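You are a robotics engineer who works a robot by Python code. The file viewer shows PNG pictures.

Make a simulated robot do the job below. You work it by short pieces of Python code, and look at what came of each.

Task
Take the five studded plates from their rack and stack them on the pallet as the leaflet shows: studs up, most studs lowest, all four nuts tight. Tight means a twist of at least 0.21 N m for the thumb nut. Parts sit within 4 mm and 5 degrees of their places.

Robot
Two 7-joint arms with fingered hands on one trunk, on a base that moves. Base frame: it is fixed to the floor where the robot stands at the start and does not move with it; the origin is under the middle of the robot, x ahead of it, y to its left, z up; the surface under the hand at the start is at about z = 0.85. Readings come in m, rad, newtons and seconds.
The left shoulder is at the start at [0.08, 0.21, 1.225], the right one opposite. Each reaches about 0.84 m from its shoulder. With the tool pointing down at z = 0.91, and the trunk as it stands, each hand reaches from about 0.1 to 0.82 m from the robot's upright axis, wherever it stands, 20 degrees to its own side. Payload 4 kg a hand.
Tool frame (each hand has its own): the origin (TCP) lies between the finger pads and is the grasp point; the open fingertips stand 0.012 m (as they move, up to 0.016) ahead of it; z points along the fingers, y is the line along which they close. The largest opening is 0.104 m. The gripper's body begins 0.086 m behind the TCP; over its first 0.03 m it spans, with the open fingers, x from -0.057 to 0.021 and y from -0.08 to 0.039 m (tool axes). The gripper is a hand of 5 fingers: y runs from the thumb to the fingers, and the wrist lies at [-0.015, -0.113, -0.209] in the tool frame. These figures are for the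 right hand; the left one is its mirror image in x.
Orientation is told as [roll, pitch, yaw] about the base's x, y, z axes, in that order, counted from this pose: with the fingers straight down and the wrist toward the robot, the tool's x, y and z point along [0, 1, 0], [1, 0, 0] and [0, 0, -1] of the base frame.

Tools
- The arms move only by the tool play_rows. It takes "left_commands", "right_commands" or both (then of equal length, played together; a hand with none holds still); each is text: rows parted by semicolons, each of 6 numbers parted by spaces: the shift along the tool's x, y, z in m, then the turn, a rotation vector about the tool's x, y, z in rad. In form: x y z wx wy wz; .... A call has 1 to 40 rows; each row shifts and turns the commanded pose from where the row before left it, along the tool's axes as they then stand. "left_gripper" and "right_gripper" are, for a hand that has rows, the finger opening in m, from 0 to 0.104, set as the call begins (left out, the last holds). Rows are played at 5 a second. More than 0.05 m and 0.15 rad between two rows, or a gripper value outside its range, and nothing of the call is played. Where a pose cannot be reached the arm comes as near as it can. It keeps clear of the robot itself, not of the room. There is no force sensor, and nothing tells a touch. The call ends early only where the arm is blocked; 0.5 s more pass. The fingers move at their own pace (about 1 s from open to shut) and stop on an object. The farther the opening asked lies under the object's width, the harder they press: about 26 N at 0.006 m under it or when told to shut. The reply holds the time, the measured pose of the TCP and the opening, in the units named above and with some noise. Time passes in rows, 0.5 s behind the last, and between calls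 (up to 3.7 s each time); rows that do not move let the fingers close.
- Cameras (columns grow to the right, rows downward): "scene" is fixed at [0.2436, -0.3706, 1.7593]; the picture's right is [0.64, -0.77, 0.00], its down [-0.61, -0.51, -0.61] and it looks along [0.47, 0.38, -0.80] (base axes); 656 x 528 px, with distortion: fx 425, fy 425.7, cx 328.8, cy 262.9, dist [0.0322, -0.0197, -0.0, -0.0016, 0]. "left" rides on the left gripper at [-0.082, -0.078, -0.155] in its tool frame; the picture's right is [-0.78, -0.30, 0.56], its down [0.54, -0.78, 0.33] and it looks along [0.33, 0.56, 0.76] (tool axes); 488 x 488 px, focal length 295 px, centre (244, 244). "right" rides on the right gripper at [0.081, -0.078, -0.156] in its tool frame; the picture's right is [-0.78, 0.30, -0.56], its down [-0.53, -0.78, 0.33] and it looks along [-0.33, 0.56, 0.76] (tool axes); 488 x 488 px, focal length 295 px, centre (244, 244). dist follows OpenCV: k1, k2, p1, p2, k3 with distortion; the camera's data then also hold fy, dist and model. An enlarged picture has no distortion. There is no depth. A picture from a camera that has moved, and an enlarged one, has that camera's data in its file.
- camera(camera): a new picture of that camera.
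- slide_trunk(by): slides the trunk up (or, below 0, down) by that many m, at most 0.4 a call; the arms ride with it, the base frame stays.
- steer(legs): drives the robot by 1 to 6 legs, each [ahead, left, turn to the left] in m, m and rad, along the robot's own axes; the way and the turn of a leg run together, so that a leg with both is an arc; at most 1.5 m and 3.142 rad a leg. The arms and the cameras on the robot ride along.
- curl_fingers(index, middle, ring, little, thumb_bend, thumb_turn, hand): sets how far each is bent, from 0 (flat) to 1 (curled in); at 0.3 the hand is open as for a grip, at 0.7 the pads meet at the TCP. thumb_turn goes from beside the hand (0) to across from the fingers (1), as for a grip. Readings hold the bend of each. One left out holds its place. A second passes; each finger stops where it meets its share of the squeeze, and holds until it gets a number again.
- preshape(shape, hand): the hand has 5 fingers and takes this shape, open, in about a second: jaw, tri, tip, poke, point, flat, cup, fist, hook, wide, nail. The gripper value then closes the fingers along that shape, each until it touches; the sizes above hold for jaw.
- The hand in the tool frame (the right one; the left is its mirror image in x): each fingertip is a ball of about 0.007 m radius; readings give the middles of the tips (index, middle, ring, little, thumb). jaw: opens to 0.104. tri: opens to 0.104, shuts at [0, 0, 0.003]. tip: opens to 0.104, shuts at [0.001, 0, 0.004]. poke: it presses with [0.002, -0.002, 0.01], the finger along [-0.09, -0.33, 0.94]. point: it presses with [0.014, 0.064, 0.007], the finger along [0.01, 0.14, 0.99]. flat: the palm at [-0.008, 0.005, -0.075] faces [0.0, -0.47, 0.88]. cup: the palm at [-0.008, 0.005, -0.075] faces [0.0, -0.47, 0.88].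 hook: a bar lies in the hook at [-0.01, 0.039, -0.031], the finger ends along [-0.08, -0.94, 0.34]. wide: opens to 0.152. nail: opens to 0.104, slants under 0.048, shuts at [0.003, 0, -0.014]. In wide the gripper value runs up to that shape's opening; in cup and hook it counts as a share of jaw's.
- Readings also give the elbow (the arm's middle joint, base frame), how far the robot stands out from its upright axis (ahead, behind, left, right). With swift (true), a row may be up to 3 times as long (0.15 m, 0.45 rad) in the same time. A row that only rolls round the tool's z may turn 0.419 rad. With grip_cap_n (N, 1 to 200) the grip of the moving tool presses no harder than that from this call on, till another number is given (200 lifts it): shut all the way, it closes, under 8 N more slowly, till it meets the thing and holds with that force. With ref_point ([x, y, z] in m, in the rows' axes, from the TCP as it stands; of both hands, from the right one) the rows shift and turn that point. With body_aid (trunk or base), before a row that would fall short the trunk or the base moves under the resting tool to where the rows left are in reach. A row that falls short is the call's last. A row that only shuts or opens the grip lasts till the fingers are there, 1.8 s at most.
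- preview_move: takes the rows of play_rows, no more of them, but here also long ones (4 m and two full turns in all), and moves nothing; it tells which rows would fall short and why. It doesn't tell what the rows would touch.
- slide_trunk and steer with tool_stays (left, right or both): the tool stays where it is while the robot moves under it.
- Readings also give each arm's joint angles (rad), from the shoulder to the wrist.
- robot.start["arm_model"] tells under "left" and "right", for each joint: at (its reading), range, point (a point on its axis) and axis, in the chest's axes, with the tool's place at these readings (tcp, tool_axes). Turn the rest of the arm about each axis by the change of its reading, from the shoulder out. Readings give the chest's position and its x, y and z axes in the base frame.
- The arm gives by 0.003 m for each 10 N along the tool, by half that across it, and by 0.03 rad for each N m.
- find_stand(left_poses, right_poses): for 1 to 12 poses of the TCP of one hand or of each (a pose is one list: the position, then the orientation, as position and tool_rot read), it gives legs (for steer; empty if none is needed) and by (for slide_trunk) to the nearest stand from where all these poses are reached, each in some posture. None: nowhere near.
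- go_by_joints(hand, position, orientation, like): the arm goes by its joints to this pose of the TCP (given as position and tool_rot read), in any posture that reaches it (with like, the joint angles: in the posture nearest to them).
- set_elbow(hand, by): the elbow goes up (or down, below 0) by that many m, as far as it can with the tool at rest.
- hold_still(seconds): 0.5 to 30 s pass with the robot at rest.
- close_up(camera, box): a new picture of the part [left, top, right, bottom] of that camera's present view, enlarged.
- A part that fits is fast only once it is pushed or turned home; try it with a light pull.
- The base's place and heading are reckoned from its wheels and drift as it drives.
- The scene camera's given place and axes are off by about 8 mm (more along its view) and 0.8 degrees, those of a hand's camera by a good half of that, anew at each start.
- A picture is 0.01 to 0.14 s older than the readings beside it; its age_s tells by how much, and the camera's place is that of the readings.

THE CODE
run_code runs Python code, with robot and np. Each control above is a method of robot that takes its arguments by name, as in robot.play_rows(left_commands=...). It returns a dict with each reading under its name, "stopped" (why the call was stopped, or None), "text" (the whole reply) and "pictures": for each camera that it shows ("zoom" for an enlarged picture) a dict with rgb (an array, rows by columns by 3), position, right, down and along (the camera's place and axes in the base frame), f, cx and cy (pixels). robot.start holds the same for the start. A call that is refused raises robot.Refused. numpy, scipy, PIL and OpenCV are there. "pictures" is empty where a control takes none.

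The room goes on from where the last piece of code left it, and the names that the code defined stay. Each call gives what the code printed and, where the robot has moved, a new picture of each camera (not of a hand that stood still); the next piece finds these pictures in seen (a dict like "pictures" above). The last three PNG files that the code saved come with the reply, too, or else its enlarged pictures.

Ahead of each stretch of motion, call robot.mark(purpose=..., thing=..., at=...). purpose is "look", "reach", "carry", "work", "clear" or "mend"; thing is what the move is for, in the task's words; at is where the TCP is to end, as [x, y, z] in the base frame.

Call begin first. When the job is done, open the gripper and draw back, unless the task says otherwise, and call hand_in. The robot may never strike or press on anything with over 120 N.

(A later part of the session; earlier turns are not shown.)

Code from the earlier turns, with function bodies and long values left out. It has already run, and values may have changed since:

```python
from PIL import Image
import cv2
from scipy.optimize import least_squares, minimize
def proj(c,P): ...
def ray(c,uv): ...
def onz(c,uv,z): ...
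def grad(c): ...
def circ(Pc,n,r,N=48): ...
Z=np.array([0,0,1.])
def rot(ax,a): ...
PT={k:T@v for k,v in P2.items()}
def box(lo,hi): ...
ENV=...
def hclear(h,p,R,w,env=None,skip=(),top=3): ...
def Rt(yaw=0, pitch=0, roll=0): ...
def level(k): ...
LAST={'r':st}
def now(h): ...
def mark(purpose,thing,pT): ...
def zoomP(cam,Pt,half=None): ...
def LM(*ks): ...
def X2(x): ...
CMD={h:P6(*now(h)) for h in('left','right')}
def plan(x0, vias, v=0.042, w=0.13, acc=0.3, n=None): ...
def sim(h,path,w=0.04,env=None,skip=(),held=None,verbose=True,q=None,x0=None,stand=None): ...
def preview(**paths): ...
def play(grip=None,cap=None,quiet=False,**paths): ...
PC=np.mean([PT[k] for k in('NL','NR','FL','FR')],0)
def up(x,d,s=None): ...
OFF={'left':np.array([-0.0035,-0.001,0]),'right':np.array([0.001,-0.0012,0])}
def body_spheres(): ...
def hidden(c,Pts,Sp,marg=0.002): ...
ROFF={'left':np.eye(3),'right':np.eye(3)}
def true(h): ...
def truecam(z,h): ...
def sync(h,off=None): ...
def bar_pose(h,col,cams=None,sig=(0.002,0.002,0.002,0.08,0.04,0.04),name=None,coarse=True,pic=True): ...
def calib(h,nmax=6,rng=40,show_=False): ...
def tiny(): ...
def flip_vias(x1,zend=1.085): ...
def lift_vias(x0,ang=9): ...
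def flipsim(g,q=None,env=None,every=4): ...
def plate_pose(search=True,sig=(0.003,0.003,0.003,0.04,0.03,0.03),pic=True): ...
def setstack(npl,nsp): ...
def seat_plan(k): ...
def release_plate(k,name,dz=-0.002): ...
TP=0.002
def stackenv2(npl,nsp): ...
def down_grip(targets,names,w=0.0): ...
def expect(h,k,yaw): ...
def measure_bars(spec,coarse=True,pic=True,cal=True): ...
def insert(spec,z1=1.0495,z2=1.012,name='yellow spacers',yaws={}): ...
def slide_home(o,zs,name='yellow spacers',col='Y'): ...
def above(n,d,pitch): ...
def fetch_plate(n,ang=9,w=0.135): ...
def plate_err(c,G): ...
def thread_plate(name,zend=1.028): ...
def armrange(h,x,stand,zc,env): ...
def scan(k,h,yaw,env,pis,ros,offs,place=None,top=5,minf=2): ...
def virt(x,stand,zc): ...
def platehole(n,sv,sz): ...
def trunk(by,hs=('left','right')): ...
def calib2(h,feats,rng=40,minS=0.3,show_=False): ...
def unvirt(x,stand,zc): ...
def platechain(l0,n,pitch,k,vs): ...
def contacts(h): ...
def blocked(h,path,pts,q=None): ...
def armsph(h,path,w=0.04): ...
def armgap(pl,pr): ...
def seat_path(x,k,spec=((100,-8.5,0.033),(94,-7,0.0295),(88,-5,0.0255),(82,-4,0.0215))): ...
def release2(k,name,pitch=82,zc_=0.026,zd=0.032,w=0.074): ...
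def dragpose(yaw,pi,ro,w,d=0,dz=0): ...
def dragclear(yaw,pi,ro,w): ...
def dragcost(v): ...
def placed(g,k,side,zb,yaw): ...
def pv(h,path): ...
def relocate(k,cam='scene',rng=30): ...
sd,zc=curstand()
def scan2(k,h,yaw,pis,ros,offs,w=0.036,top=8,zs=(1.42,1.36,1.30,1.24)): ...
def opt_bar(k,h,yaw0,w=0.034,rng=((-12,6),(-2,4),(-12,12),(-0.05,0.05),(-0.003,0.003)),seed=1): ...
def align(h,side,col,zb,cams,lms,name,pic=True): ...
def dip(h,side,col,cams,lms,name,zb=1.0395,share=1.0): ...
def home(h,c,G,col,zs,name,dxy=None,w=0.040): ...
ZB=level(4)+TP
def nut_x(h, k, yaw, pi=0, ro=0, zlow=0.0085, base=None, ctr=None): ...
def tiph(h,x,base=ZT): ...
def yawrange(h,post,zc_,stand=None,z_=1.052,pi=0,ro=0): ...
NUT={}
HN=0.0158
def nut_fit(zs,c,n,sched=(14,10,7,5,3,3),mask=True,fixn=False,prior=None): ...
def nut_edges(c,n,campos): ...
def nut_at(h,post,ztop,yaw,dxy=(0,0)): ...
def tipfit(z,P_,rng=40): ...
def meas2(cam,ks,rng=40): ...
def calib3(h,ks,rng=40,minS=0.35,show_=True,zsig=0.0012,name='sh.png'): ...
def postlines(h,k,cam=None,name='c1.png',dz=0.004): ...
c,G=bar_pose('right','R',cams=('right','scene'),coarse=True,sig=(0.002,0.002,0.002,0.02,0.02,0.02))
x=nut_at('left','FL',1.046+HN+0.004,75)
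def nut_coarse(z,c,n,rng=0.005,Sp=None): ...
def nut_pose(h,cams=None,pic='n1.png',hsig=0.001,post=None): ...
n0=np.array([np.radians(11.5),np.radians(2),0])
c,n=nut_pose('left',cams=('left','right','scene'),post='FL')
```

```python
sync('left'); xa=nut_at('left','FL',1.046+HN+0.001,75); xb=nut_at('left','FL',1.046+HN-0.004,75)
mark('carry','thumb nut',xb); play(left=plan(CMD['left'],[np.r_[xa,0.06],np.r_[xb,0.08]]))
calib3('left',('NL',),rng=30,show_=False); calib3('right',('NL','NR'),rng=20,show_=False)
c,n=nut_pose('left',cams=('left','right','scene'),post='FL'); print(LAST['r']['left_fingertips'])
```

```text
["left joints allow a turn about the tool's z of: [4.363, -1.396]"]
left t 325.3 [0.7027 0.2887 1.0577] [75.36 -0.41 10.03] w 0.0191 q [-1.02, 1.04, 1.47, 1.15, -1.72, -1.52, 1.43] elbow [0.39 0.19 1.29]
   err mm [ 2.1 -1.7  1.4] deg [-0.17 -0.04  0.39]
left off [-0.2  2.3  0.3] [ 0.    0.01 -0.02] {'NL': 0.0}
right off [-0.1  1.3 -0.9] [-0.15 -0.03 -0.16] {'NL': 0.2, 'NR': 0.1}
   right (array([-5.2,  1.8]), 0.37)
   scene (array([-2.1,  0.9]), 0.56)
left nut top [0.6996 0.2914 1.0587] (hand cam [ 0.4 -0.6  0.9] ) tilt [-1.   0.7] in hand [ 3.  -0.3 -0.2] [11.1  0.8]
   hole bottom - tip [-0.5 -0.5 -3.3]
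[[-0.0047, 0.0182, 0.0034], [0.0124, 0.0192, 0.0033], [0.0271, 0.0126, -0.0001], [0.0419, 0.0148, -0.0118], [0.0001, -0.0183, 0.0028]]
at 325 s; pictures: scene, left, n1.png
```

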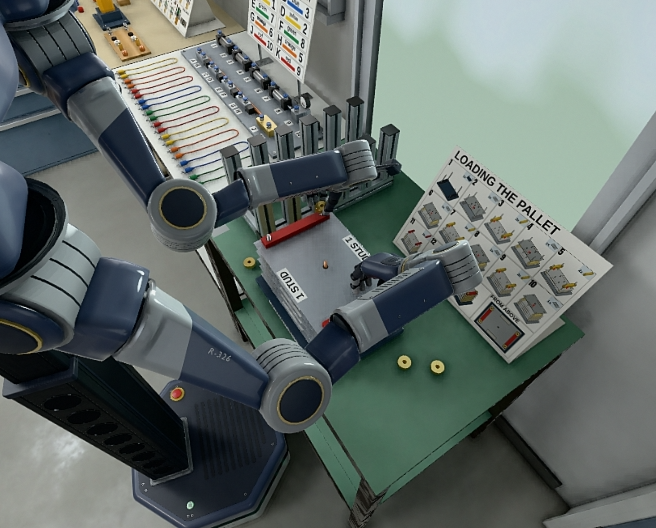

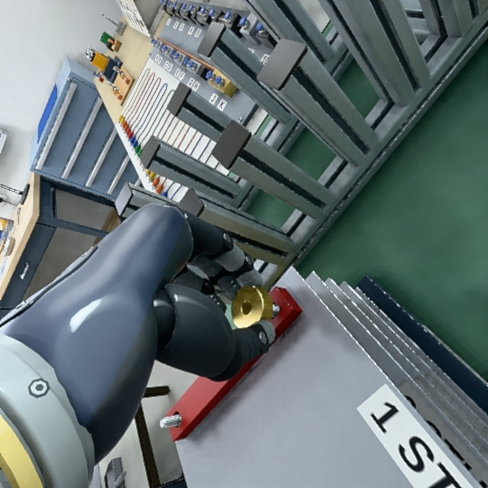

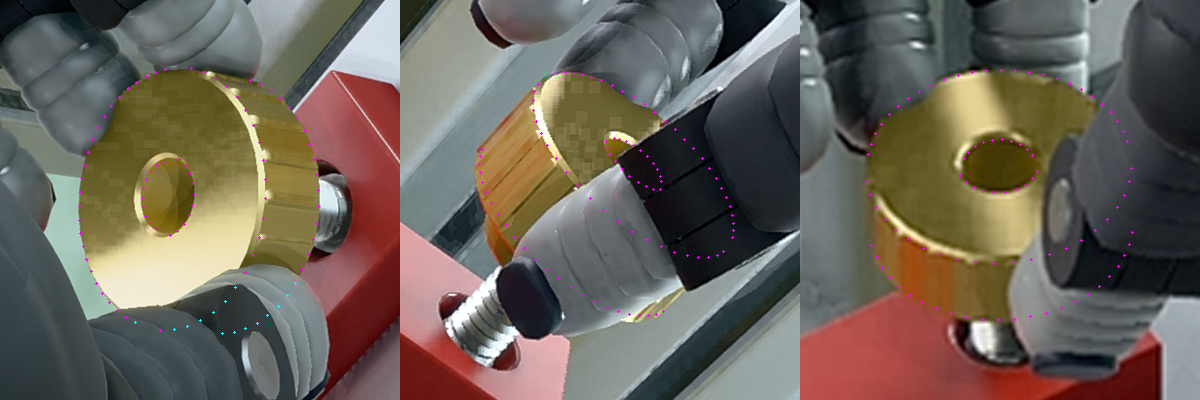

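```python
x=CMD['left'].copy(); xb=up(x,-0.004)
mark('carry','thumb nut',xb); play(left=plan(x,[np.r_[xb,0.06]]))
calib3('left',('NL',),rng=30,show_=False); calib3('right',('NL','NR'),rng=20,show_=False)
c,n=nut_pose('left',cams=('left','right','scene'),post='FL'); print(LAST['r']['left_fingertips'])
```

```text
["left joints allow a turn about the tool's z of: [4.363, -1.396]"]
left t 325.9 [0.7022 0.2874 1.0527] [75.35 -0.35 10.14] w 0.0191 q [-1.01, 1.04, 1.47, 1.14, -1.71, -1.52, 1.44] elbow [0.39 0.2  1.29]
   err mm [ 1.6 -3.   0.4] deg [-0.2   0.09  0.39]
left off [-0.8  2.9  0.5] [ 0.    0.03 -0.02] {'NL': 0.0}
right off [-0.1  1.2 -0.9] [-0.15 -0.03 -0.17] {'NL': 0.2, 'NR': 0.1}
   right (array([-5.,  1.]), 0.36)
   scene (array([-2.1,  0.9]), 0.57)
left nut top [0.6999 0.2916 1.0542] (hand cam [ 0.4 -0.5  0.8] ) tilt [-0.8  0.5] in hand [ 2.   0.8 -0.6] [11.   0.7]
   hole bottom - tip [-0.3 -0.3 -7.8]
[[-0.0047, 0.0182, 0.0034], [0.0124, 0.0192, 0.0033], [0.0271, 0.0126, -0.0001], [0.0419, 0.0148, -0.0118], [0.0001, -0.0183, 0.0028]]
at 326 s; pictures: scene, left, n1.png
```

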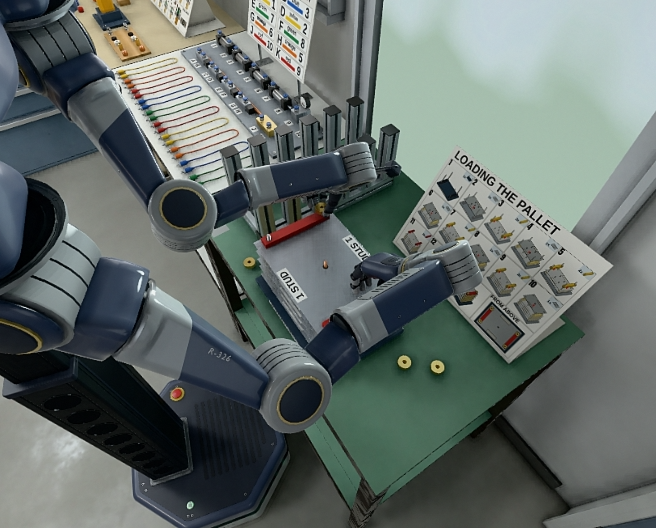

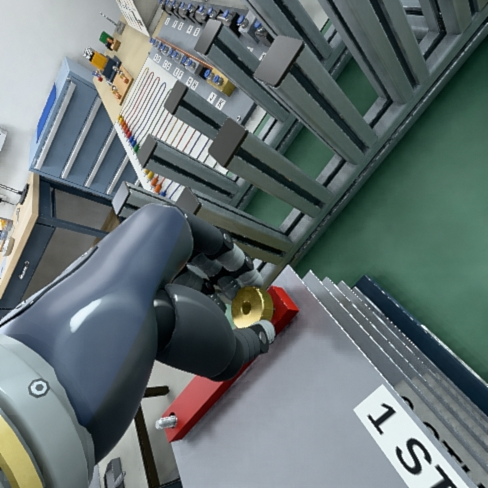

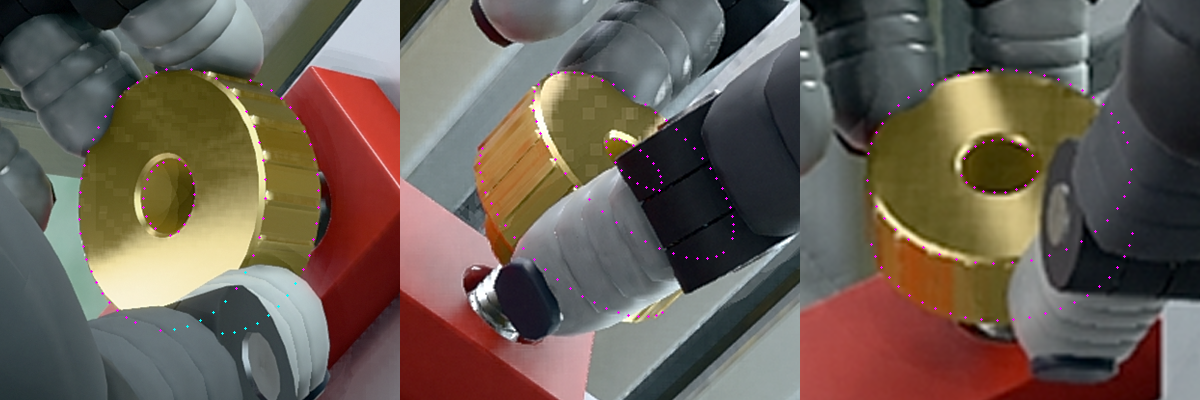

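```python
x=CMD['left'].copy(); xb=up(x,-0.003)
mark('carry','thumb nut',xb); play(left=plan(x,[np.r_[xb,0.06]]))
calib3('left',('NL',),rng=30,show_=False); calib3('right',('NL','NR'),rng=20,show_=False)
c,n=nut_pose('left',cams=('left','right','scene'),post='FL'); print(LAST['r']['left_fingertips'])
```

```text
["left joints allow a turn about the tool's z of: [4.363, -1.396]"]
left t 326.7 [0.7027 0.2873 1.0506] [75.36 -0.41 10.08] w 0.0191 q [-1.01, 1.03, 1.47, 1.14, -1.71, -1.52, 1.44] elbow [0.39 0.19 1.29]
   err mm [ 2.  -3.   1.3] deg [-0.16  0.02  0.39]
left off [-0.4  3.6  0.5] [ 0.    0.03 -0.03] {'NL': 0.0}
right off [-0.1  1.2 -0.9] [-0.16 -0.03 -0.17] {'NL': 0.2, 'NR': 0.1}
   right (array([-9.,  1.]), 0.38)
   scene (array([-2.,  2.]), 0.58)
left nut top [0.7001 0.2916 1.0519] (hand cam [ 0.8 -0.5  1.2] ) tilt [-1.4  0.8] in hand [ 2.3  0.1 -0.4] [11.6  0.8]
   hole bottom - tip [  0.1  -0.3 -10.1]
[[-0.006, 0.0182, 0.0047], [0.0124, 0.0192, 0.0033], [0.0271, 0.0126, -0.0001], [0.0419, 0.0148, -0.0118], [0.0001, -0.0183, 0.0028]]
at 327 s; pictures: scene, n1.png
```

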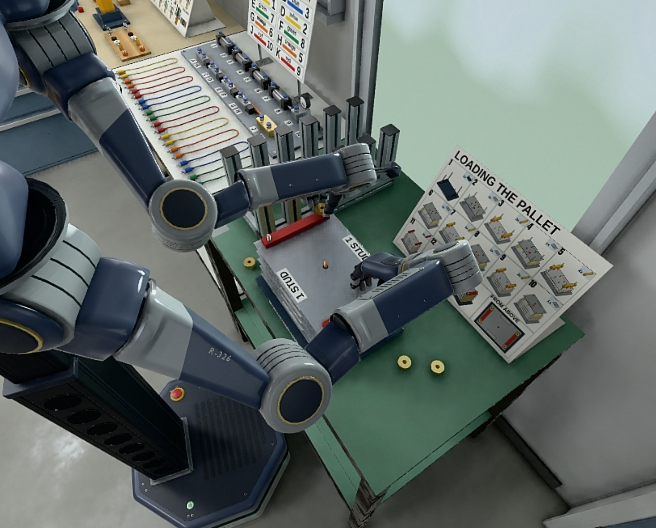

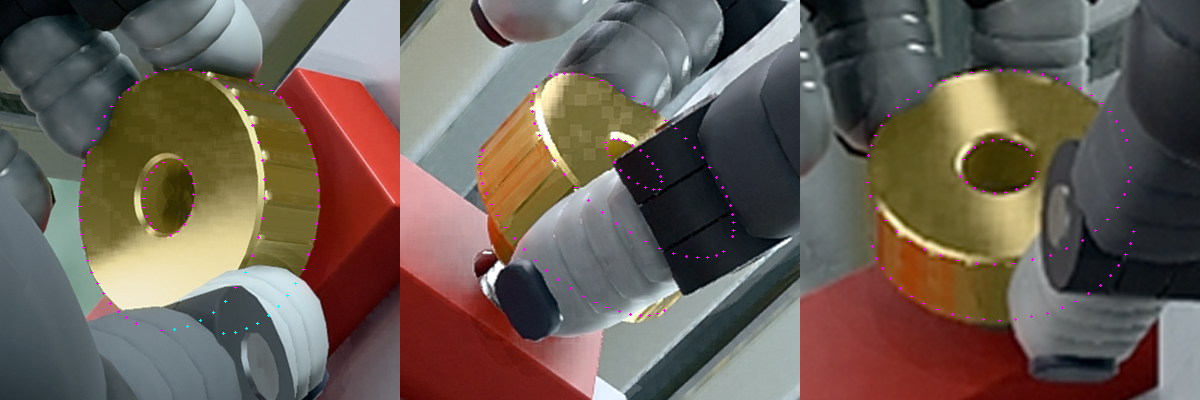

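```python
def spin(x0,ctr,dyaw,dz=0.0,step=0.145,ease=(0.45,0.8)):
    # poses that turn the tool about the upright axis through ctr (table frame)
    tot=abs(np.radians(dyaw)); k=0
    while True:
        w_=np.r_[ease,np.ones(k),ease[::-1]]
        if w_.sum()*step>=tot: break
        k+=1
    f=np.cumsum(w_)/w_.sum(); out=[]
    for s in f:
        p=ctr+(rot(Z,np.radians(dyaw*s))@np.r_[x0[:2]-ctr,0])[:2]; out.append(np.r_[p,x0[2]+dz*s,x0[3]+dyaw*s,x0[4],x0[5]])
    return out
def nutctr(h,x=None):
    p,R=X2(CMD[h] if x is None else x); return (p+R@NUT[h][0])[:2]
NUT['left']=(np.array([0.0022,0.0003,-0.0005]),NUT['left'][1])
x=CMD['left'].copy(); pl=spin(x,nutctr('left'),-210,-0.0015)
sim('left',pl,0.027); print(min(armgap(pl,[CMD['right']+1e-6])))
zprev=zoomP('left',c)['rgb']
if preview(left=pl):
    mark('work','thumb nut',pl[-1]); play(left=pl)
    calib3('left',('NL','NR','FR'),rng=40,show_=False); calib3('right',('NL','NR'),rng=20,show_=False)
    c,n=nut_pose('left',cams=('left','right','scene'),post='FL'); print(LAST['r']['left_fingertips'])
```

```text
left 27 rows; ikerr 0.0002 margins [0.37, 1.15, 0.9, 0.74, 1.16, 0.0, 0.83] 
  q [0.06, 0.55, 0.11, 1.2, 0.6, -2.01, -2.12] elbow [0.47 0.41 1.18] 
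   [(0.0026, 'barL', 'index', 27), (0.0049, 'postFL', 'thumb', 27), (0.0166, 'pl4', 'index', 27), (0.0186, 'sp3L', 'index', 27)]
0.083
preview: every row is in reach
["left joints allow a turn about the tool's z of: [1.745, -5.585]"]
left t 332.7 [0.6984 0.2919 1.0496] [-134.99   -0.93   10.71] w 0.019 q [0.05, 0.55, 0.15, 1.22, 0.59, -2.02, -2.13] elbow [0.47 0.41 1.18]
   err mm [ 1.  -0.9  1.8] deg [-0.68 -0.18 -0.05]
left off [-0.8 -0.3 -0.1] [-0.06 -0.01 -0.12] {'NL': 0.1, 'NR': 0.2}
right off [ 0.1  0.7 -0.6] [-0.1  -0.02 -0.1 ] {'NL': 0.1, 'NR': 0.1}
   right None
   scene None
left nut top [0.6996 0.2924 1.051 ] (hand cam [0. 0. 0.] ) tilt [ 0.3 -1.1] in hand [ 1.1 -2.  -1.4] [11.6  1.5]
   hole bottom - tip [ -0.8   1.  -11. ]
[[-0.0052, 0.0168, 0.0043], [0.0105, 0.0186, 0.004], [0.0271, 0.0126, -0.0001], [0.0419, 0.0148, -0.0118], [-0.0019, -0.0178, 0.0027]]
at 333 s; pictures: scene, left, n1.png
```

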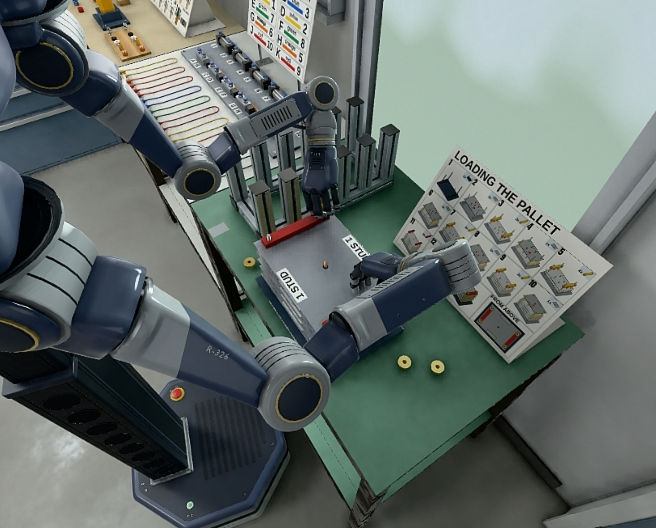

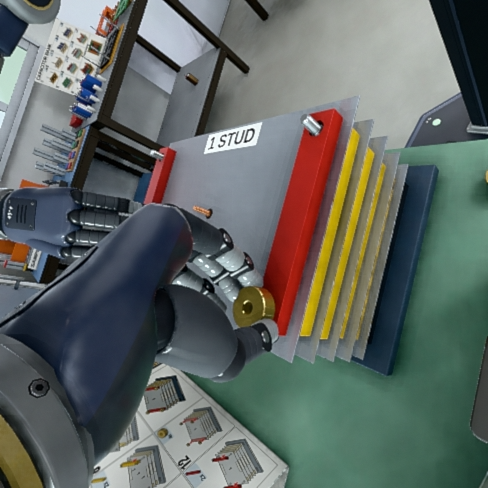

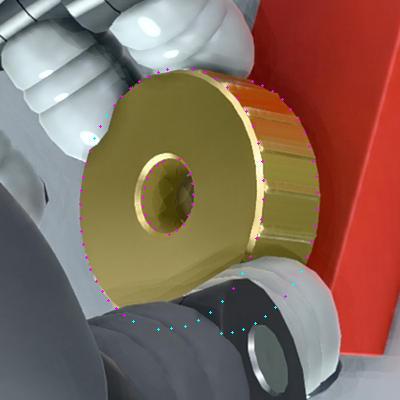

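```python
CT={'left':np.array([0.002,0.0005,0]),'right':np.array([-0.002,0.0005,0])}
def upright(h,post,ztop,yaw):
    R=Rt(yaw); return np.r_[np.r_[PT[post][:2],ztop-0.001]-R@CT[h],yaw,0,0]
sync('left'); x=CMD['left'].copy(); x1=upright('left','FL',1.0512,-128)
pl=[x.copy(),(x+x1)/2+[0,0,0.0005,0,0,0],x1]+spin(x1,PT['FL'][:2],228,0,step=0.28)
ql=sim('left',pl,0.048)
sync('right'); xr=CMD['right']
for k in('N3','N4'): PT[k]=relocate(k)
best=[]
for yaw in range(-30,121,15):
    g=nut_x('right','N3',yaw,0,0,zlow=0.0103); print(yaw,hclear('right',*X2(g),0.046,skip=('table','N3'),top=2),armrange('right',g,sd,1.448,ENV))
tiny()
```

```text
left 19 rows; ikerr 0.0002 margins [1.19, 1.22, 1.98, 0.75, 1.92, 0.0, 0.86] 
  q [-0.67, 0.69, 0.58, 1.08, -0.94, -2.01, 2.01] elbow [0.43 0.29 1.21] 
   [(0.0061, 'barL', 'index', 1), (0.0144, 'postFL', 'thumb', 1), (0.0185, 'pl4', 'index', 1), (0.0212, 'sp3L', 'index', 1)]
N3 [ 0.1 -0.1  0. ] 0.74
N4 [ 0.1 -0.   0. ] 0.74
-30 [(-0.0219, 'barR', 'cam'), (-0.0107, 'pl4', 'cam')] (0.522, 0.87, (0.0068, 'postNR'), (0.0128, 'barR'))
-15 [(-0.0247, 'barR', 'cam'), (-0.0107, 'pl4', 'cam')] (0.52, 0.88, (0.0241, 'postNR'), (0.0358, 'barR'))
0 [(-0.021, 'barR', 'cam'), (-0.0107, 'pl4', 'cam')] (0.525, 0.85, (0.043, 'postNR'), (0.0617, 'pl4'))
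15 [(-0.0017, 'pl4', 'cam'), (0.0034, 'barR', 'cam')] (0.536, 0.77, (0.0607, 'postNR'), (0.0874, 'pl4'))
30 [(0.011, 'N4', 'little'), (0.025, 'pl4', 'cam')] (0.553, 0.64, (0.0772, 'postNR'), (0.1115, 'pl4'))
45 [(0.0226, 'N4', 'little'), (0.0256, 'pallet', 'index')] (0.574, 0.44, (0.0961, 'postNR'), (0.1316, 'pl4'))
60 [(0.0217, 'pallet', 'index'), (0.0288, 'pl0', 'middle')] (0.597, 0.08, (0.1266, 'postNR'), (0.1462, 'pl4'))
75 [(0.0194, 'pallet', 'middle'), (0.0219, 'pl0', 'middle')] None
90 [(0.0159, 'pallet', 'middle'), (0.0181, 'pl0', 'middle')] None
105 [(0.0133, 'pallet', 'ring'), (0.0168, 'pl0', 'ring')] None
120 [(0.0084, 'pallet', 'little'), (0.0142, 'N4', 'thumb')] None
at 333 s; pictures: none.png
```

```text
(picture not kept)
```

```python
gN3=nut_x('right','N3',38,0,0,zlow=0.0103)
pr=plan(xr,[up(xr,0.025,0.5),np.r_[xr[0]+0.01,xr[1]-0.03,1.08,80,0,7],[0.69,-0.058,1.03,50,0,1],up(gN3,0.07,0.9),up(gN3,0.024,0.5)])
sim('right',pr,0.046); print(min(armgap(pl,pr)))
nxt=spin(pl[-1],PT['FL'][:2],-270,0,step=0.28)
pv('left',list(pl)+nxt)
if preview(left=pl,right=list(pr)):
    mark('work','thumb nut',pl[-1])
    try: play(left=pl,right=pr,grip={'left':0.048})
    except robot.Refused as e: print('refused',e)
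```

```text
right 15 rows; ikerr 0.0002 margins [1.29, 1.31, 1.76, 0.67, 1.61, 0.28, 1.5] 
  q [0.45, 0.57, -0.68, 0.71, 1.04, -0.89, -1.26] elbow [ 0.33 -0.07  1.19] 
   [(0.0108, 'barR', 'thumb', 1), (0.0123, 'pl4', 'middle', 1), (0.0139, 'N3', 'index', 15), (0.0212, 'sp3R', 'thumb', 1)]
0.137
38 every row is in reach
preview: every row is in reach
["left joints allow a turn about the tool's z of: [5.585, -1.222]", "right joints allow a turn about the tool's z of: [2.443, -0.524]"]
left t 337.0 [0.7052 0.2898 1.0494] [100.22  -0.46   0.34] w 0.0487 q [-0.67, 0.7, 0.58, 1.07, -0.95, -2.02, 2.0] elbow [0.43 0.29 1.21]
   err mm [ 2.7 -1.7 -0.8] deg [0.39 0.42 0.21]
right t 337.0 [ 0.6936 -0.0563  0.8878] [38.28 -0.23  0.11] w 0.0439 q [0.48, 0.57, -0.71, 0.73, 1.05, -0.9, -1.26] elbow [ 0.33 -0.07  1.19]
   err mm [ 0.4 -2.5  0.1] deg [ 0.23 -0.11  0.28]
at 337 s; pictures: scene, right, left
```

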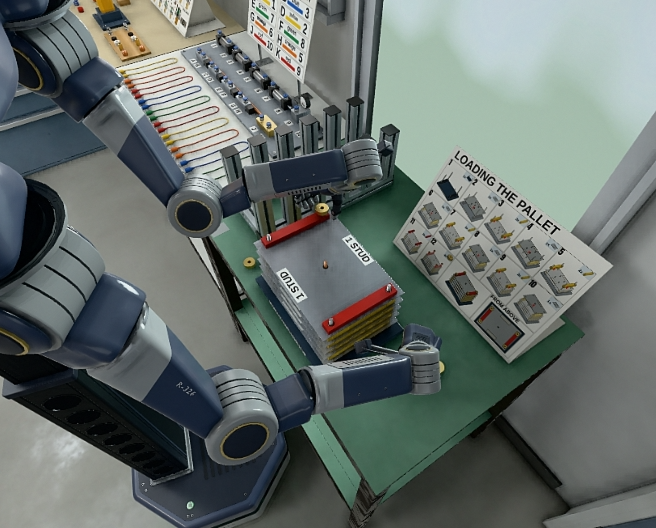

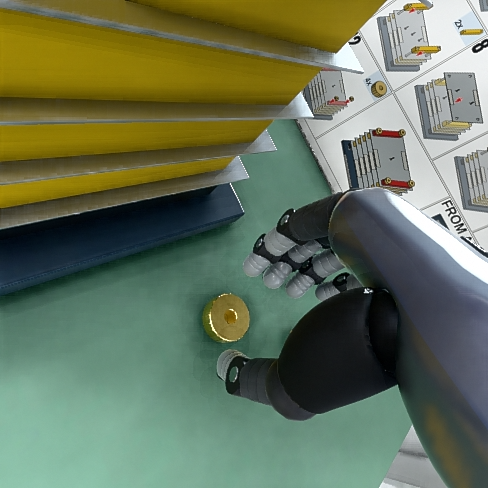

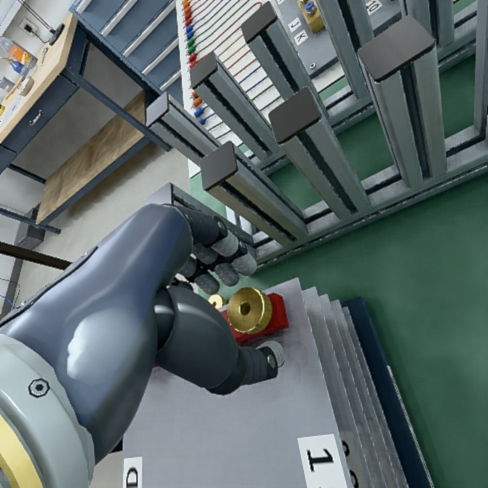

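```python
ZN={}
def nut_height(post,pic='nh.png',z0=None):
    c=np.r_[PT[post][:2],z0 or ZN.get(post,1.051)]; z=zoomP('scene',c-[0,0,0.005]); r_=nut_coarse(z,c,Z,0.004)
    if r_ is None or r_[1]<0.3: print(post,'hidden from the scene camera',r_); return None
    c1,n1,im,cnt=nut_fit([z],np.ravel(onz(z,r_[0],c[2])),Z,sched=(5,3,3),fixn=True,prior=(np.ravel(onz(z,r_[0],c[2])),0.0005)); uv=proj(z,c1)
    s=least_squares(lambda x:proj(z,np.r_[c[:2],x[0]])-uv,[c[2]],x_scale=0.001); ZN[post]=float(s.x[0])
    if pic: Image.fromarray(im).save(pic)
    print(post,'nut top z',round(s.x[0],5),'side px',np.abs(s.fun).max().round(1),'score',round(r_[1],2),cnt); return s.x[0]
def nut_in_hand(h,post,pic='n1.png'):
    p,R=now(h); c=np.r_[PT[post][:2],ZN.get(post,1.051)]; z=zoomP(h,c-[0,0,0.005]); r_=nut_coarse(z,c,Z,0.006)
    c0=np.ravel(onz(z,r_[0],c[2])); c1,n1,im,cnt=nut_fit([z],c0,Z,sched=(7,5,3,3),fixn=True,prior=(c0.copy(),0.001))
    d=np.ravel(ray(z,proj(z,c1))); d/=np.linalg.norm(d); c2=z['position']+d*(c[2]+0.5*(c1[2]-c[2])-z['position'][2])/d[2]
    OFF[h]=c-c2; ROFF[h]=np.eye(3); NUT[h]=(R.T@(c2-p),R.T@Z)
    if pic: Image.fromarray(im).save(pic)
    print(h,'nut in hand',(NUT[h][0]*1000).round(1),'free fit dz',round((c1[2]-c[2])*1000,1),'off',(OFF[h]*1000).round(1),cnt)
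nut_height('FL'); nut_in_hand('left','FL')
calib2('right',LM('N3'),minS=0.4); print(true('right')[0],gN3)
```

```text
FL nut top z 1.05074 side px 0.0 score 0.59 [92]
left nut in hand [ 4.4 -0.1 -1.4] free fit dz 0.1 off [-0.5  2.7 -0. ] [92]
right off [-1.7  1.5 -0.2] [0. 0. 0.] {'N3': 0.0}
[ 0.6919 -0.0548  0.8876] [ 0.6932 -0.0538  0.8637 38.      0.      0.    ]
at 337 s; pictures: nh.png, n1.png
```

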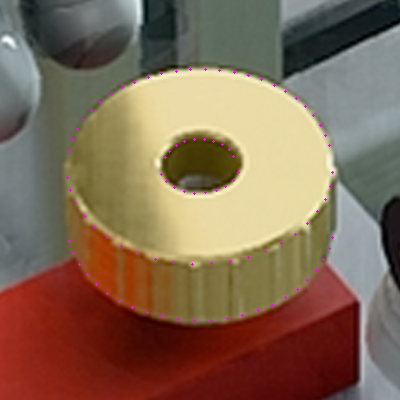

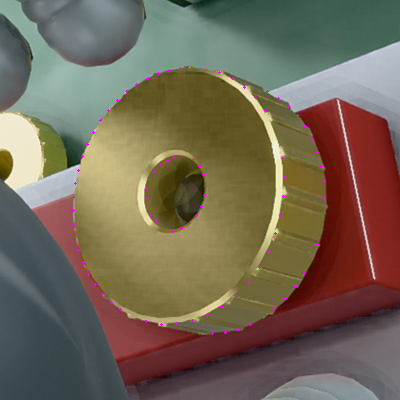

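```python
def stroke_path(h,dyaw,step=0.25,nz=3,dz=None):
    x=CMD[h].copy(); R=Rt(*x[3:]); e=R@(NUT[h][0]-CT[h]-[0,0,-0.001]); e[2]*=0.7
    if np.linalg.norm(e)<0.0012: xs=x; head=[x.copy()]
    else: xs=x+np.r_[e,0,0,0]; head=[xs.copy() for _ in range(nz+1)]
    ctr=(xs[:3]+R@(NUT[h][0]-R.T@(xs[:3]-x[:3])))[:2]
    return head+spin(xs,ctr,dyaw,dyaw/360*0.00125 if dz is None else dz,step=step)
pl=stroke_path('left',-270); sync('right'); pr=plan(CMD['right'],[np.r_[gN3,0.3]])
sim('left',pl,0.027); print(min(armgap(pl,pr)))
if preview(left=pl,right=pr):
    mark('work','thumb nut',pl[-1]); play(left=pl,right=pr,grip={'left':0.0})
    print(LAST['r']['left_fingertips']); nut_in_hand('left','FL')
```

```text
left 25 rows; ikerr 0.0002 margins [1.08, 1.22, 1.71, 0.74, 1.76, 0.0, 0.69] 
  q [0.3, 0.91, -0.86, 0.83, 1.1, -2.01, -2.32] elbow [0.56 0.47 1.25] 
   [(0.0042, 'postFL', 'thumb', 23), (0.0047, 'barL', 'middle', 25), (0.0186, 'pl4', 'middle', 24), (0.0206, 'sp3L', 'middle', 25)]
0.253
preview: every row is in reach
["left joints allow a turn about the tool's z of: [0.873, -4.189]", "right joints allow a turn about the tool's z of: [2.269, -0.349]"]
left t 343.4 [0.7001 0.2926 1.0487] [-169.83   -0.23   -0.11] w 0.0189 q [0.29, 0.9, -0.84, 0.83, 1.08, -2.01, -2.31] elbow [0.56 0.47 1.25]
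   err mm [ 1.8 -0.1 -0.8] deg [0.07 0.25 0.17]
right t 343.4 [ 0.696  -0.0555  0.864 ] [37.88  0.34 -0.29] w 0.0439 q [0.41, 0.6, -0.68, 0.6, 1.11, -0.82, -1.35] elbow [ 0.34 -0.07  1.19]
   err mm [ 2.7 -1.7  0.3] deg [-0.44  0.1  -0.12]
[[-0.0077, 0.0168, 0.0032], [0.0109, 0.0193, 0.0038], [0.0271, 0.013, -0.0005], [0.0429, 0.0154, -0.0127], [0.0021, -0.0177, 0.0022]]
left nut in hand [ 1.6 -1.6 -1.3] free fit dz -1.5 off [-1.5  0.4  0.8] [69]
at 343 s; pictures: scene, right, left, n1.png
```

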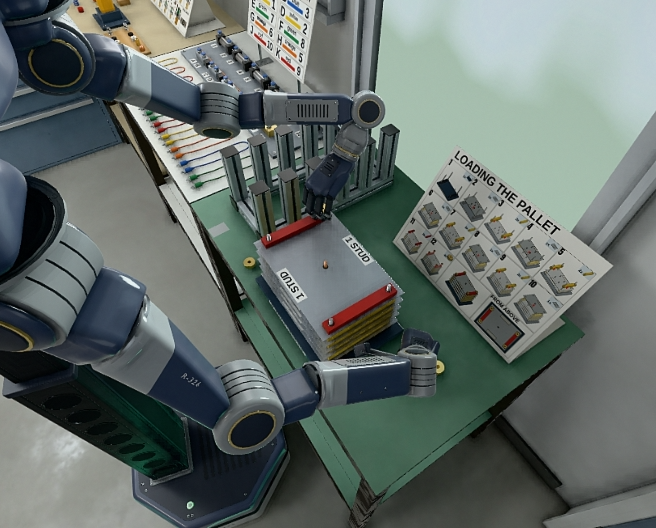

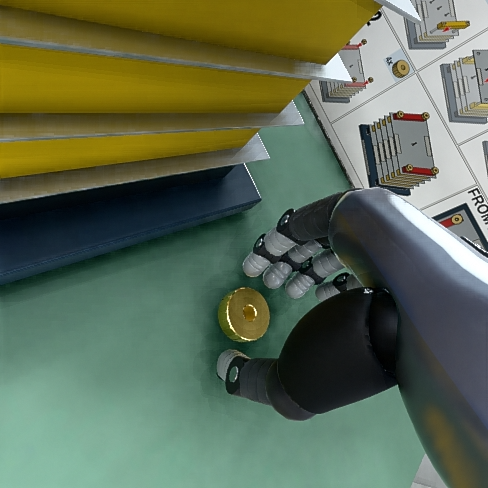

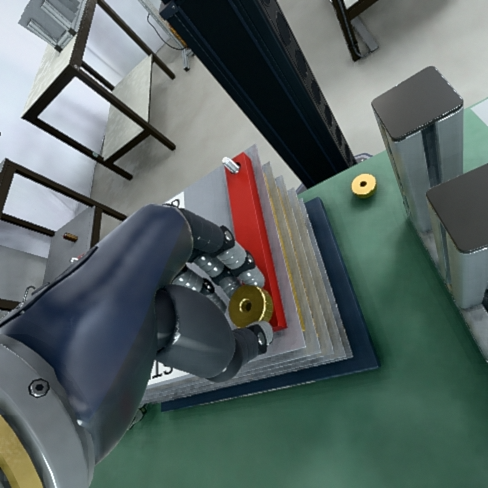

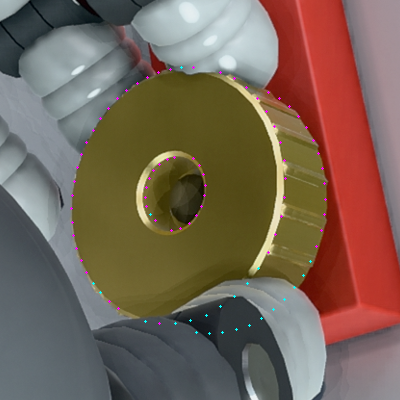

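```python
PT['tN3']=PT['N3']; ZN['tN3']=PT['N3'][2]; nut_in_hand('right','tN3')
sync('right'); xr=CMD['right']; NUT['right']=(np.array([-0.002,0.0005,NUT['right'][0][2]]),NUT['right'][1])
def return_path(h,dyaw,step=0.28,dz=0.0):
    x=CMD[h].copy(); ctr=(x[:3]+Rt(*x[3:])@CT[h])[:2]
    return [x.copy()]+spin(x,ctr,dyaw,dz,step=step)
pl=return_path('left',270)
for y0 in(150,135):
    wr=nut_at('right','NR',1.046+HN+0.026,y0)
    pr=[xr.copy()]+list(plan(xr,[up(xr,0.02,0.35),np.r_[0.675,-0.06,1.0,60,0,0],np.r_[0.60,-0.01,1.095,y0-35,0,0],np.r_[wr,0.5]],w=0.14))
    sim('right',pr,0.027,skip=('table','N3')); print(min(armgap(pl,pr)))
    x=nut_at('right','NR',1.052,y0); st_=spin(x,PT['NR'][:2],-270,0,step=0.25); pv('right',pr[::2]+[wr,x]+st_)
    sv=dict(CMD); q=sim('right',list(pr)+[x]+st_,0.027,skip=('table','N3'))
tiny()
```

```text
right nut in hand [ 0.9 -2.  -1.6] free fit dz 1.1 off [ 0.2  1.3 -0.5] [92]
right 24 rows; ikerr 0.0002 margins [1.27, 1.25, 1.35, 0.54, 1.47, 0.0, 0.92] 
  q [0.46, 0.92, -1.21, 1.25, 1.4, -2.01, -2.09] elbow [ 0.39 -0.13  1.26] 
   [(0.0109, 'N4', 'little', 1), (0.0315, 'postNR', 'middle', 23), (0.0317, 'pallet', 'index', 1), (0.0383, 'pl4', 'index', 7)]
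0.086
35 every row is in reach
right 46 rows; ikerr 0.0002 margins [0.04, 0.03, 1.17, 0.54, 1.07, 0.0, 0.85] 
  q [1.83, -1.12, -1.4, 1.39, -1.79, -1.45, 1.79] elbow [0.35 0.28 1.32] 
   [(0.0054, 'barR', 'middle', 33), (0.0066, 'postNR', 'thumb', 26), (0.0109, 'N4', 'little', 1), (0.0194, 'pl4', 'middle', 25)]
right 22 rows; ikerr 0.0002 margins [1.25, 1.37, 1.51, 0.54, 1.57, 0.0, 1.1] 
  q [0.5, 0.8, -1.05, 1.31, 1.29, -2.01, -1.9] elbow [ 0.37 -0.12  1.23] 
   [(0.0109, 'N4', 'little', 1), (0.0317, 'pallet', 'index', 1), (0.0318, 'postNR', 'middle', 22), (0.0382, 'pl4', 'index', 7)]
0.094
34 right hand would fall short: row 34 (row 34: joint 1 at its end (1 is at the shoulder); short by 0.002 m and 0.14 rad; another posture of the arm reaches the last pose; with body_aid the robot looks for a place from which the rows are in reach)
right 44 rows; ikerr 0.0255 margins [0.0, 0.0, 0.89, 0.54, 1.08, 0.0, 1.01] 
  q [1.87, -1.15, -1.39, 1.37, -1.78, -1.54, 1.99] elbow [0.36 0.28 1.33] 
   [(0.0054, 'barR', 'middle', 30), (0.0066, 'postNR', 'thumb', 30), (0.0109, 'N4', 'little', 1), (0.0194, 'pl4', 'middle', 23)]
at 343 s; pictures: scene, n1.png, none.png
```

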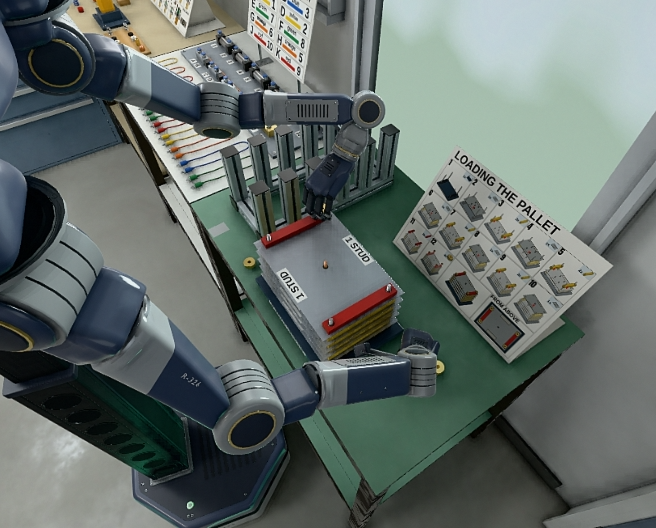

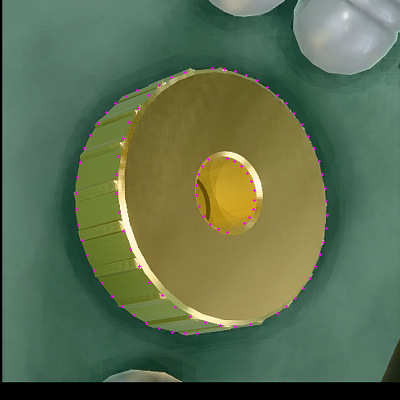

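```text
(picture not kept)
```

```python
wr=nut_at('right','NR',1.046+HN+0.026,150)
pr=[xr.copy()]+list(plan(xr,[up(xr,0.02,0.35),np.r_[0.675,-0.06,1.0,60,0,0],np.r_[0.60,-0.01,1.095,115,0,0],np.r_[wr,0.5]],w=0.14))
mark('carry','thumb nut',wr); play(left=pl,right=pr,grip={'left':0.048,'right':0.0})
nut_height('FL'); nut_in_hand('left','FL',pic=None)
calib3('right',('NR','NL','FR'),rng=45); c,n=nut_pose('right',cams=('right','scene'),post='NR'); print(LAST['r']['right_fingertips'])
```

```text
["left joints allow a turn about the tool's z of: [5.585, -1.222]", "right joints allow a turn about the tool's z of: [4.712, -1.396]"]
left t 350.8 [0.7027 0.2891 1.0479] [100.04  -0.34   0.11] w 0.0486 q [-0.69, 0.7, 0.6, 1.08, -0.96, -2.01, 2.0] elbow [0.43 0.29 1.21]
   err mm [ 2.5 -1.5 -1.6] deg [0.32 0.17 0.04]
right t 350.8 [0.5583 0.0368 1.0876] [149.83  -0.06  -0.52] w 0.0167 q [0.52, 1.09, -1.48, 1.27, 1.64, -1.84, -2.07] elbow [ 0.4  -0.16  1.31]
   err mm [-1.5 -2.6  1.4] deg [ 0.4   0.23 -0.17]
FL nut top z 1.04988 side px 0.0 score 0.57 [92]
left nut in hand [ 0.3 -0.7 -1.4] free fit dz -1.1 off [-2.1  3.4  0.5] [92]
right off [-1.   4.7  0.4] [0.01 0.   0.  ] {'NR': 0.1}
   scene (array([ 9.5, 12.5]), 0.43)
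right nut top [0.5579 0.037  1.0914] (hand cam [-0.1  4.2 -0.3] ) tilt [-1.8  1.1] in hand [ 3.6 -2.8 -3.4] [-0.6  2.2]
   hole bottom - tip [-1.9 -4.7 29.5]
[[0.0089, 0.0184, 0.0046], [-0.0109, 0.0141, 0.004], [-0.0279, 0.0097, 0.0], [-0.0417, 0.0111, -0.012], [0.0031, -0.0194, 0.003]]
at 351 s; pictures: scene, right, left, nh.png, sh.png, n1.png
```

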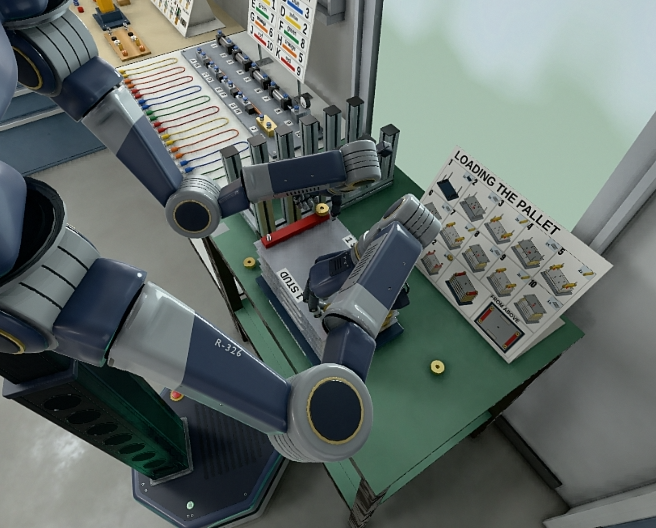

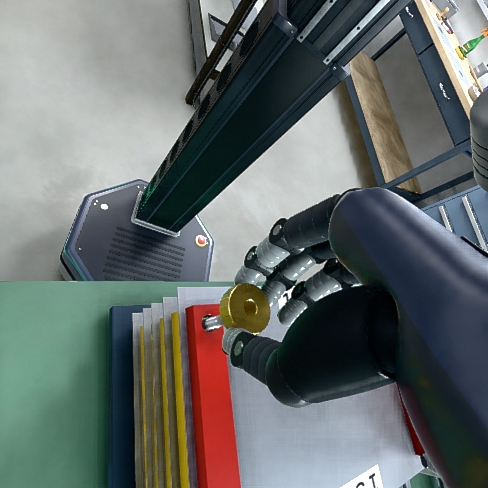

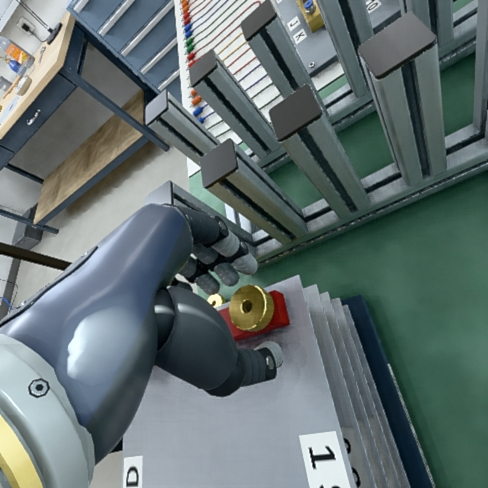

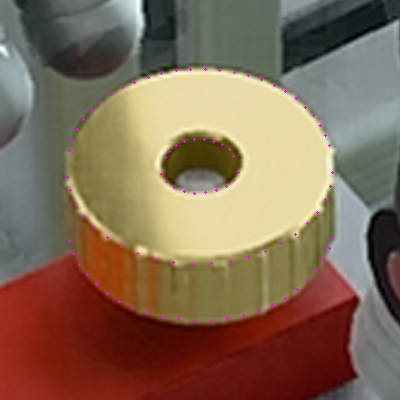

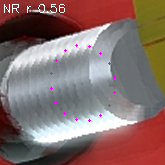

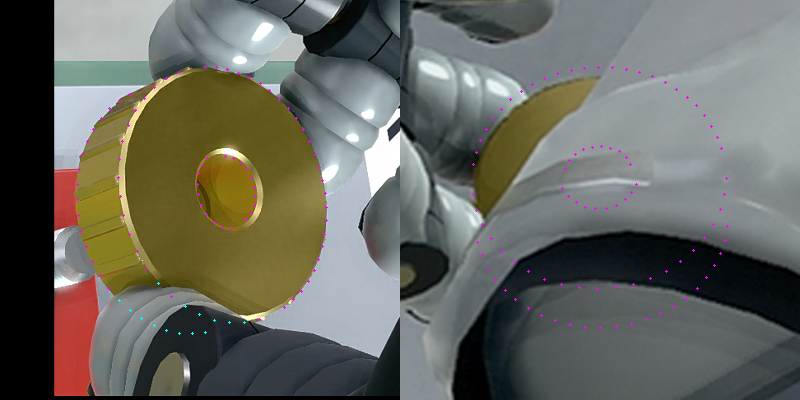

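```python
OFF['right']=np.zeros(3); ROFF['right']=np.eye(3)
NUT['right']=(np.array([0.0,0.0,-0.002]),np.array([0,0,-1.])); c,n=nut_pose('right',cams=('right',),pic=None)
def postpic(h,k,name='c1.png',half=130,zz=3.0,raw=False):
    z=zoomP(h,PT[k]-[0,0,0.004]); z=z if raw else truecam(z,h); ctr=proj(z,PT[k]-[0,0,0.004]); M=np.array([[zz,0,zz*(half-ctr[0])],[0,zz,zz*(half-ctr[1])]])
    im=cv2.warpAffine((255*(z['rgb']/255.)**0.9).astype(np.uint8),M,(int(2*half*zz),)*2,flags=cv2.INTER_CUBIC)
    for z_,r_ in((1.0461,0.0029),(1.045,0.004),(1.0334,0.004)):
        for q in proj(z,circ(np.r_[PT[k][:2],z_],Z,r_,36))@M[:,:2].T+M[:,2]: cv2.circle(im,(int(round(q[0])),int(round(q[1]))),1,(0,255,255),-1)
    Image.fromarray(im).save(name); return z,M
z,M=postpic('right','NR'); print(proj(z,PT['NR'])@M[:,:2].T+M[:,2])
```

```text
right nut top [0.5587 0.0365 1.0906] (hand cam [0. 0. 0.] ) tilt [-2.2  1. ] in hand [ 0.  -0.5 -3. ] [-0.3  2.4]
[439.9278 376.6651]
at 351 s; pictures: c1.png
```

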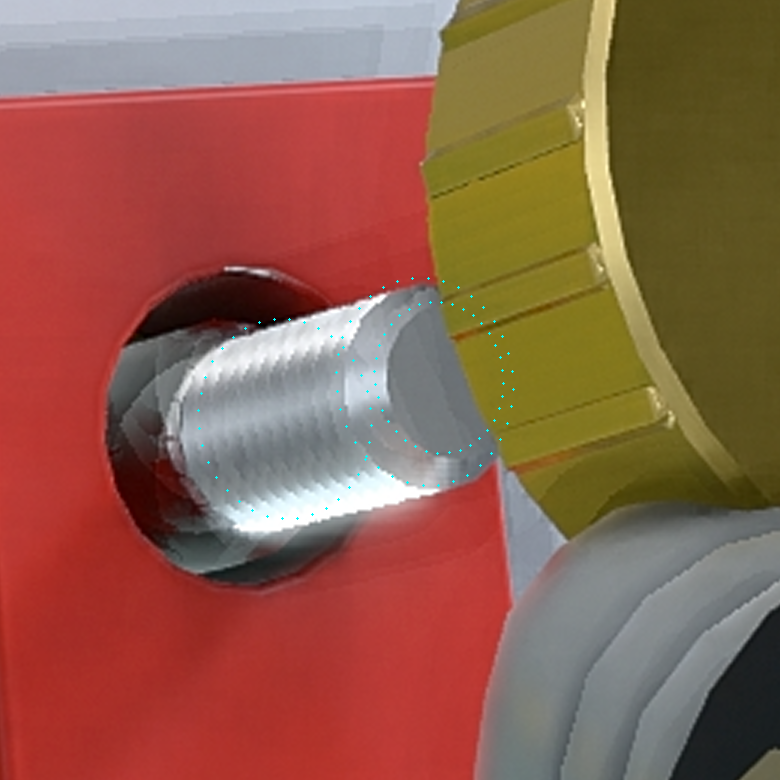

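```python
for k in('N2','N3'): ENV.pop(k,None)
z,M=postpic('right','NR',raw=True)
r=robot.camera(camera='scene'); Image.fromarray(r['pictures']['scene']['rgb']).resize((1312,1056),Image.BICUBIC).save('s.png')
r=robot.camera(camera='right'); Image.fromarray(r['pictures']['right']['rgb']).resize((976,976),Image.BICUBIC).save('r.png')
```

```text
at 351 s; pictures: c1.png, s.png, r.png
```

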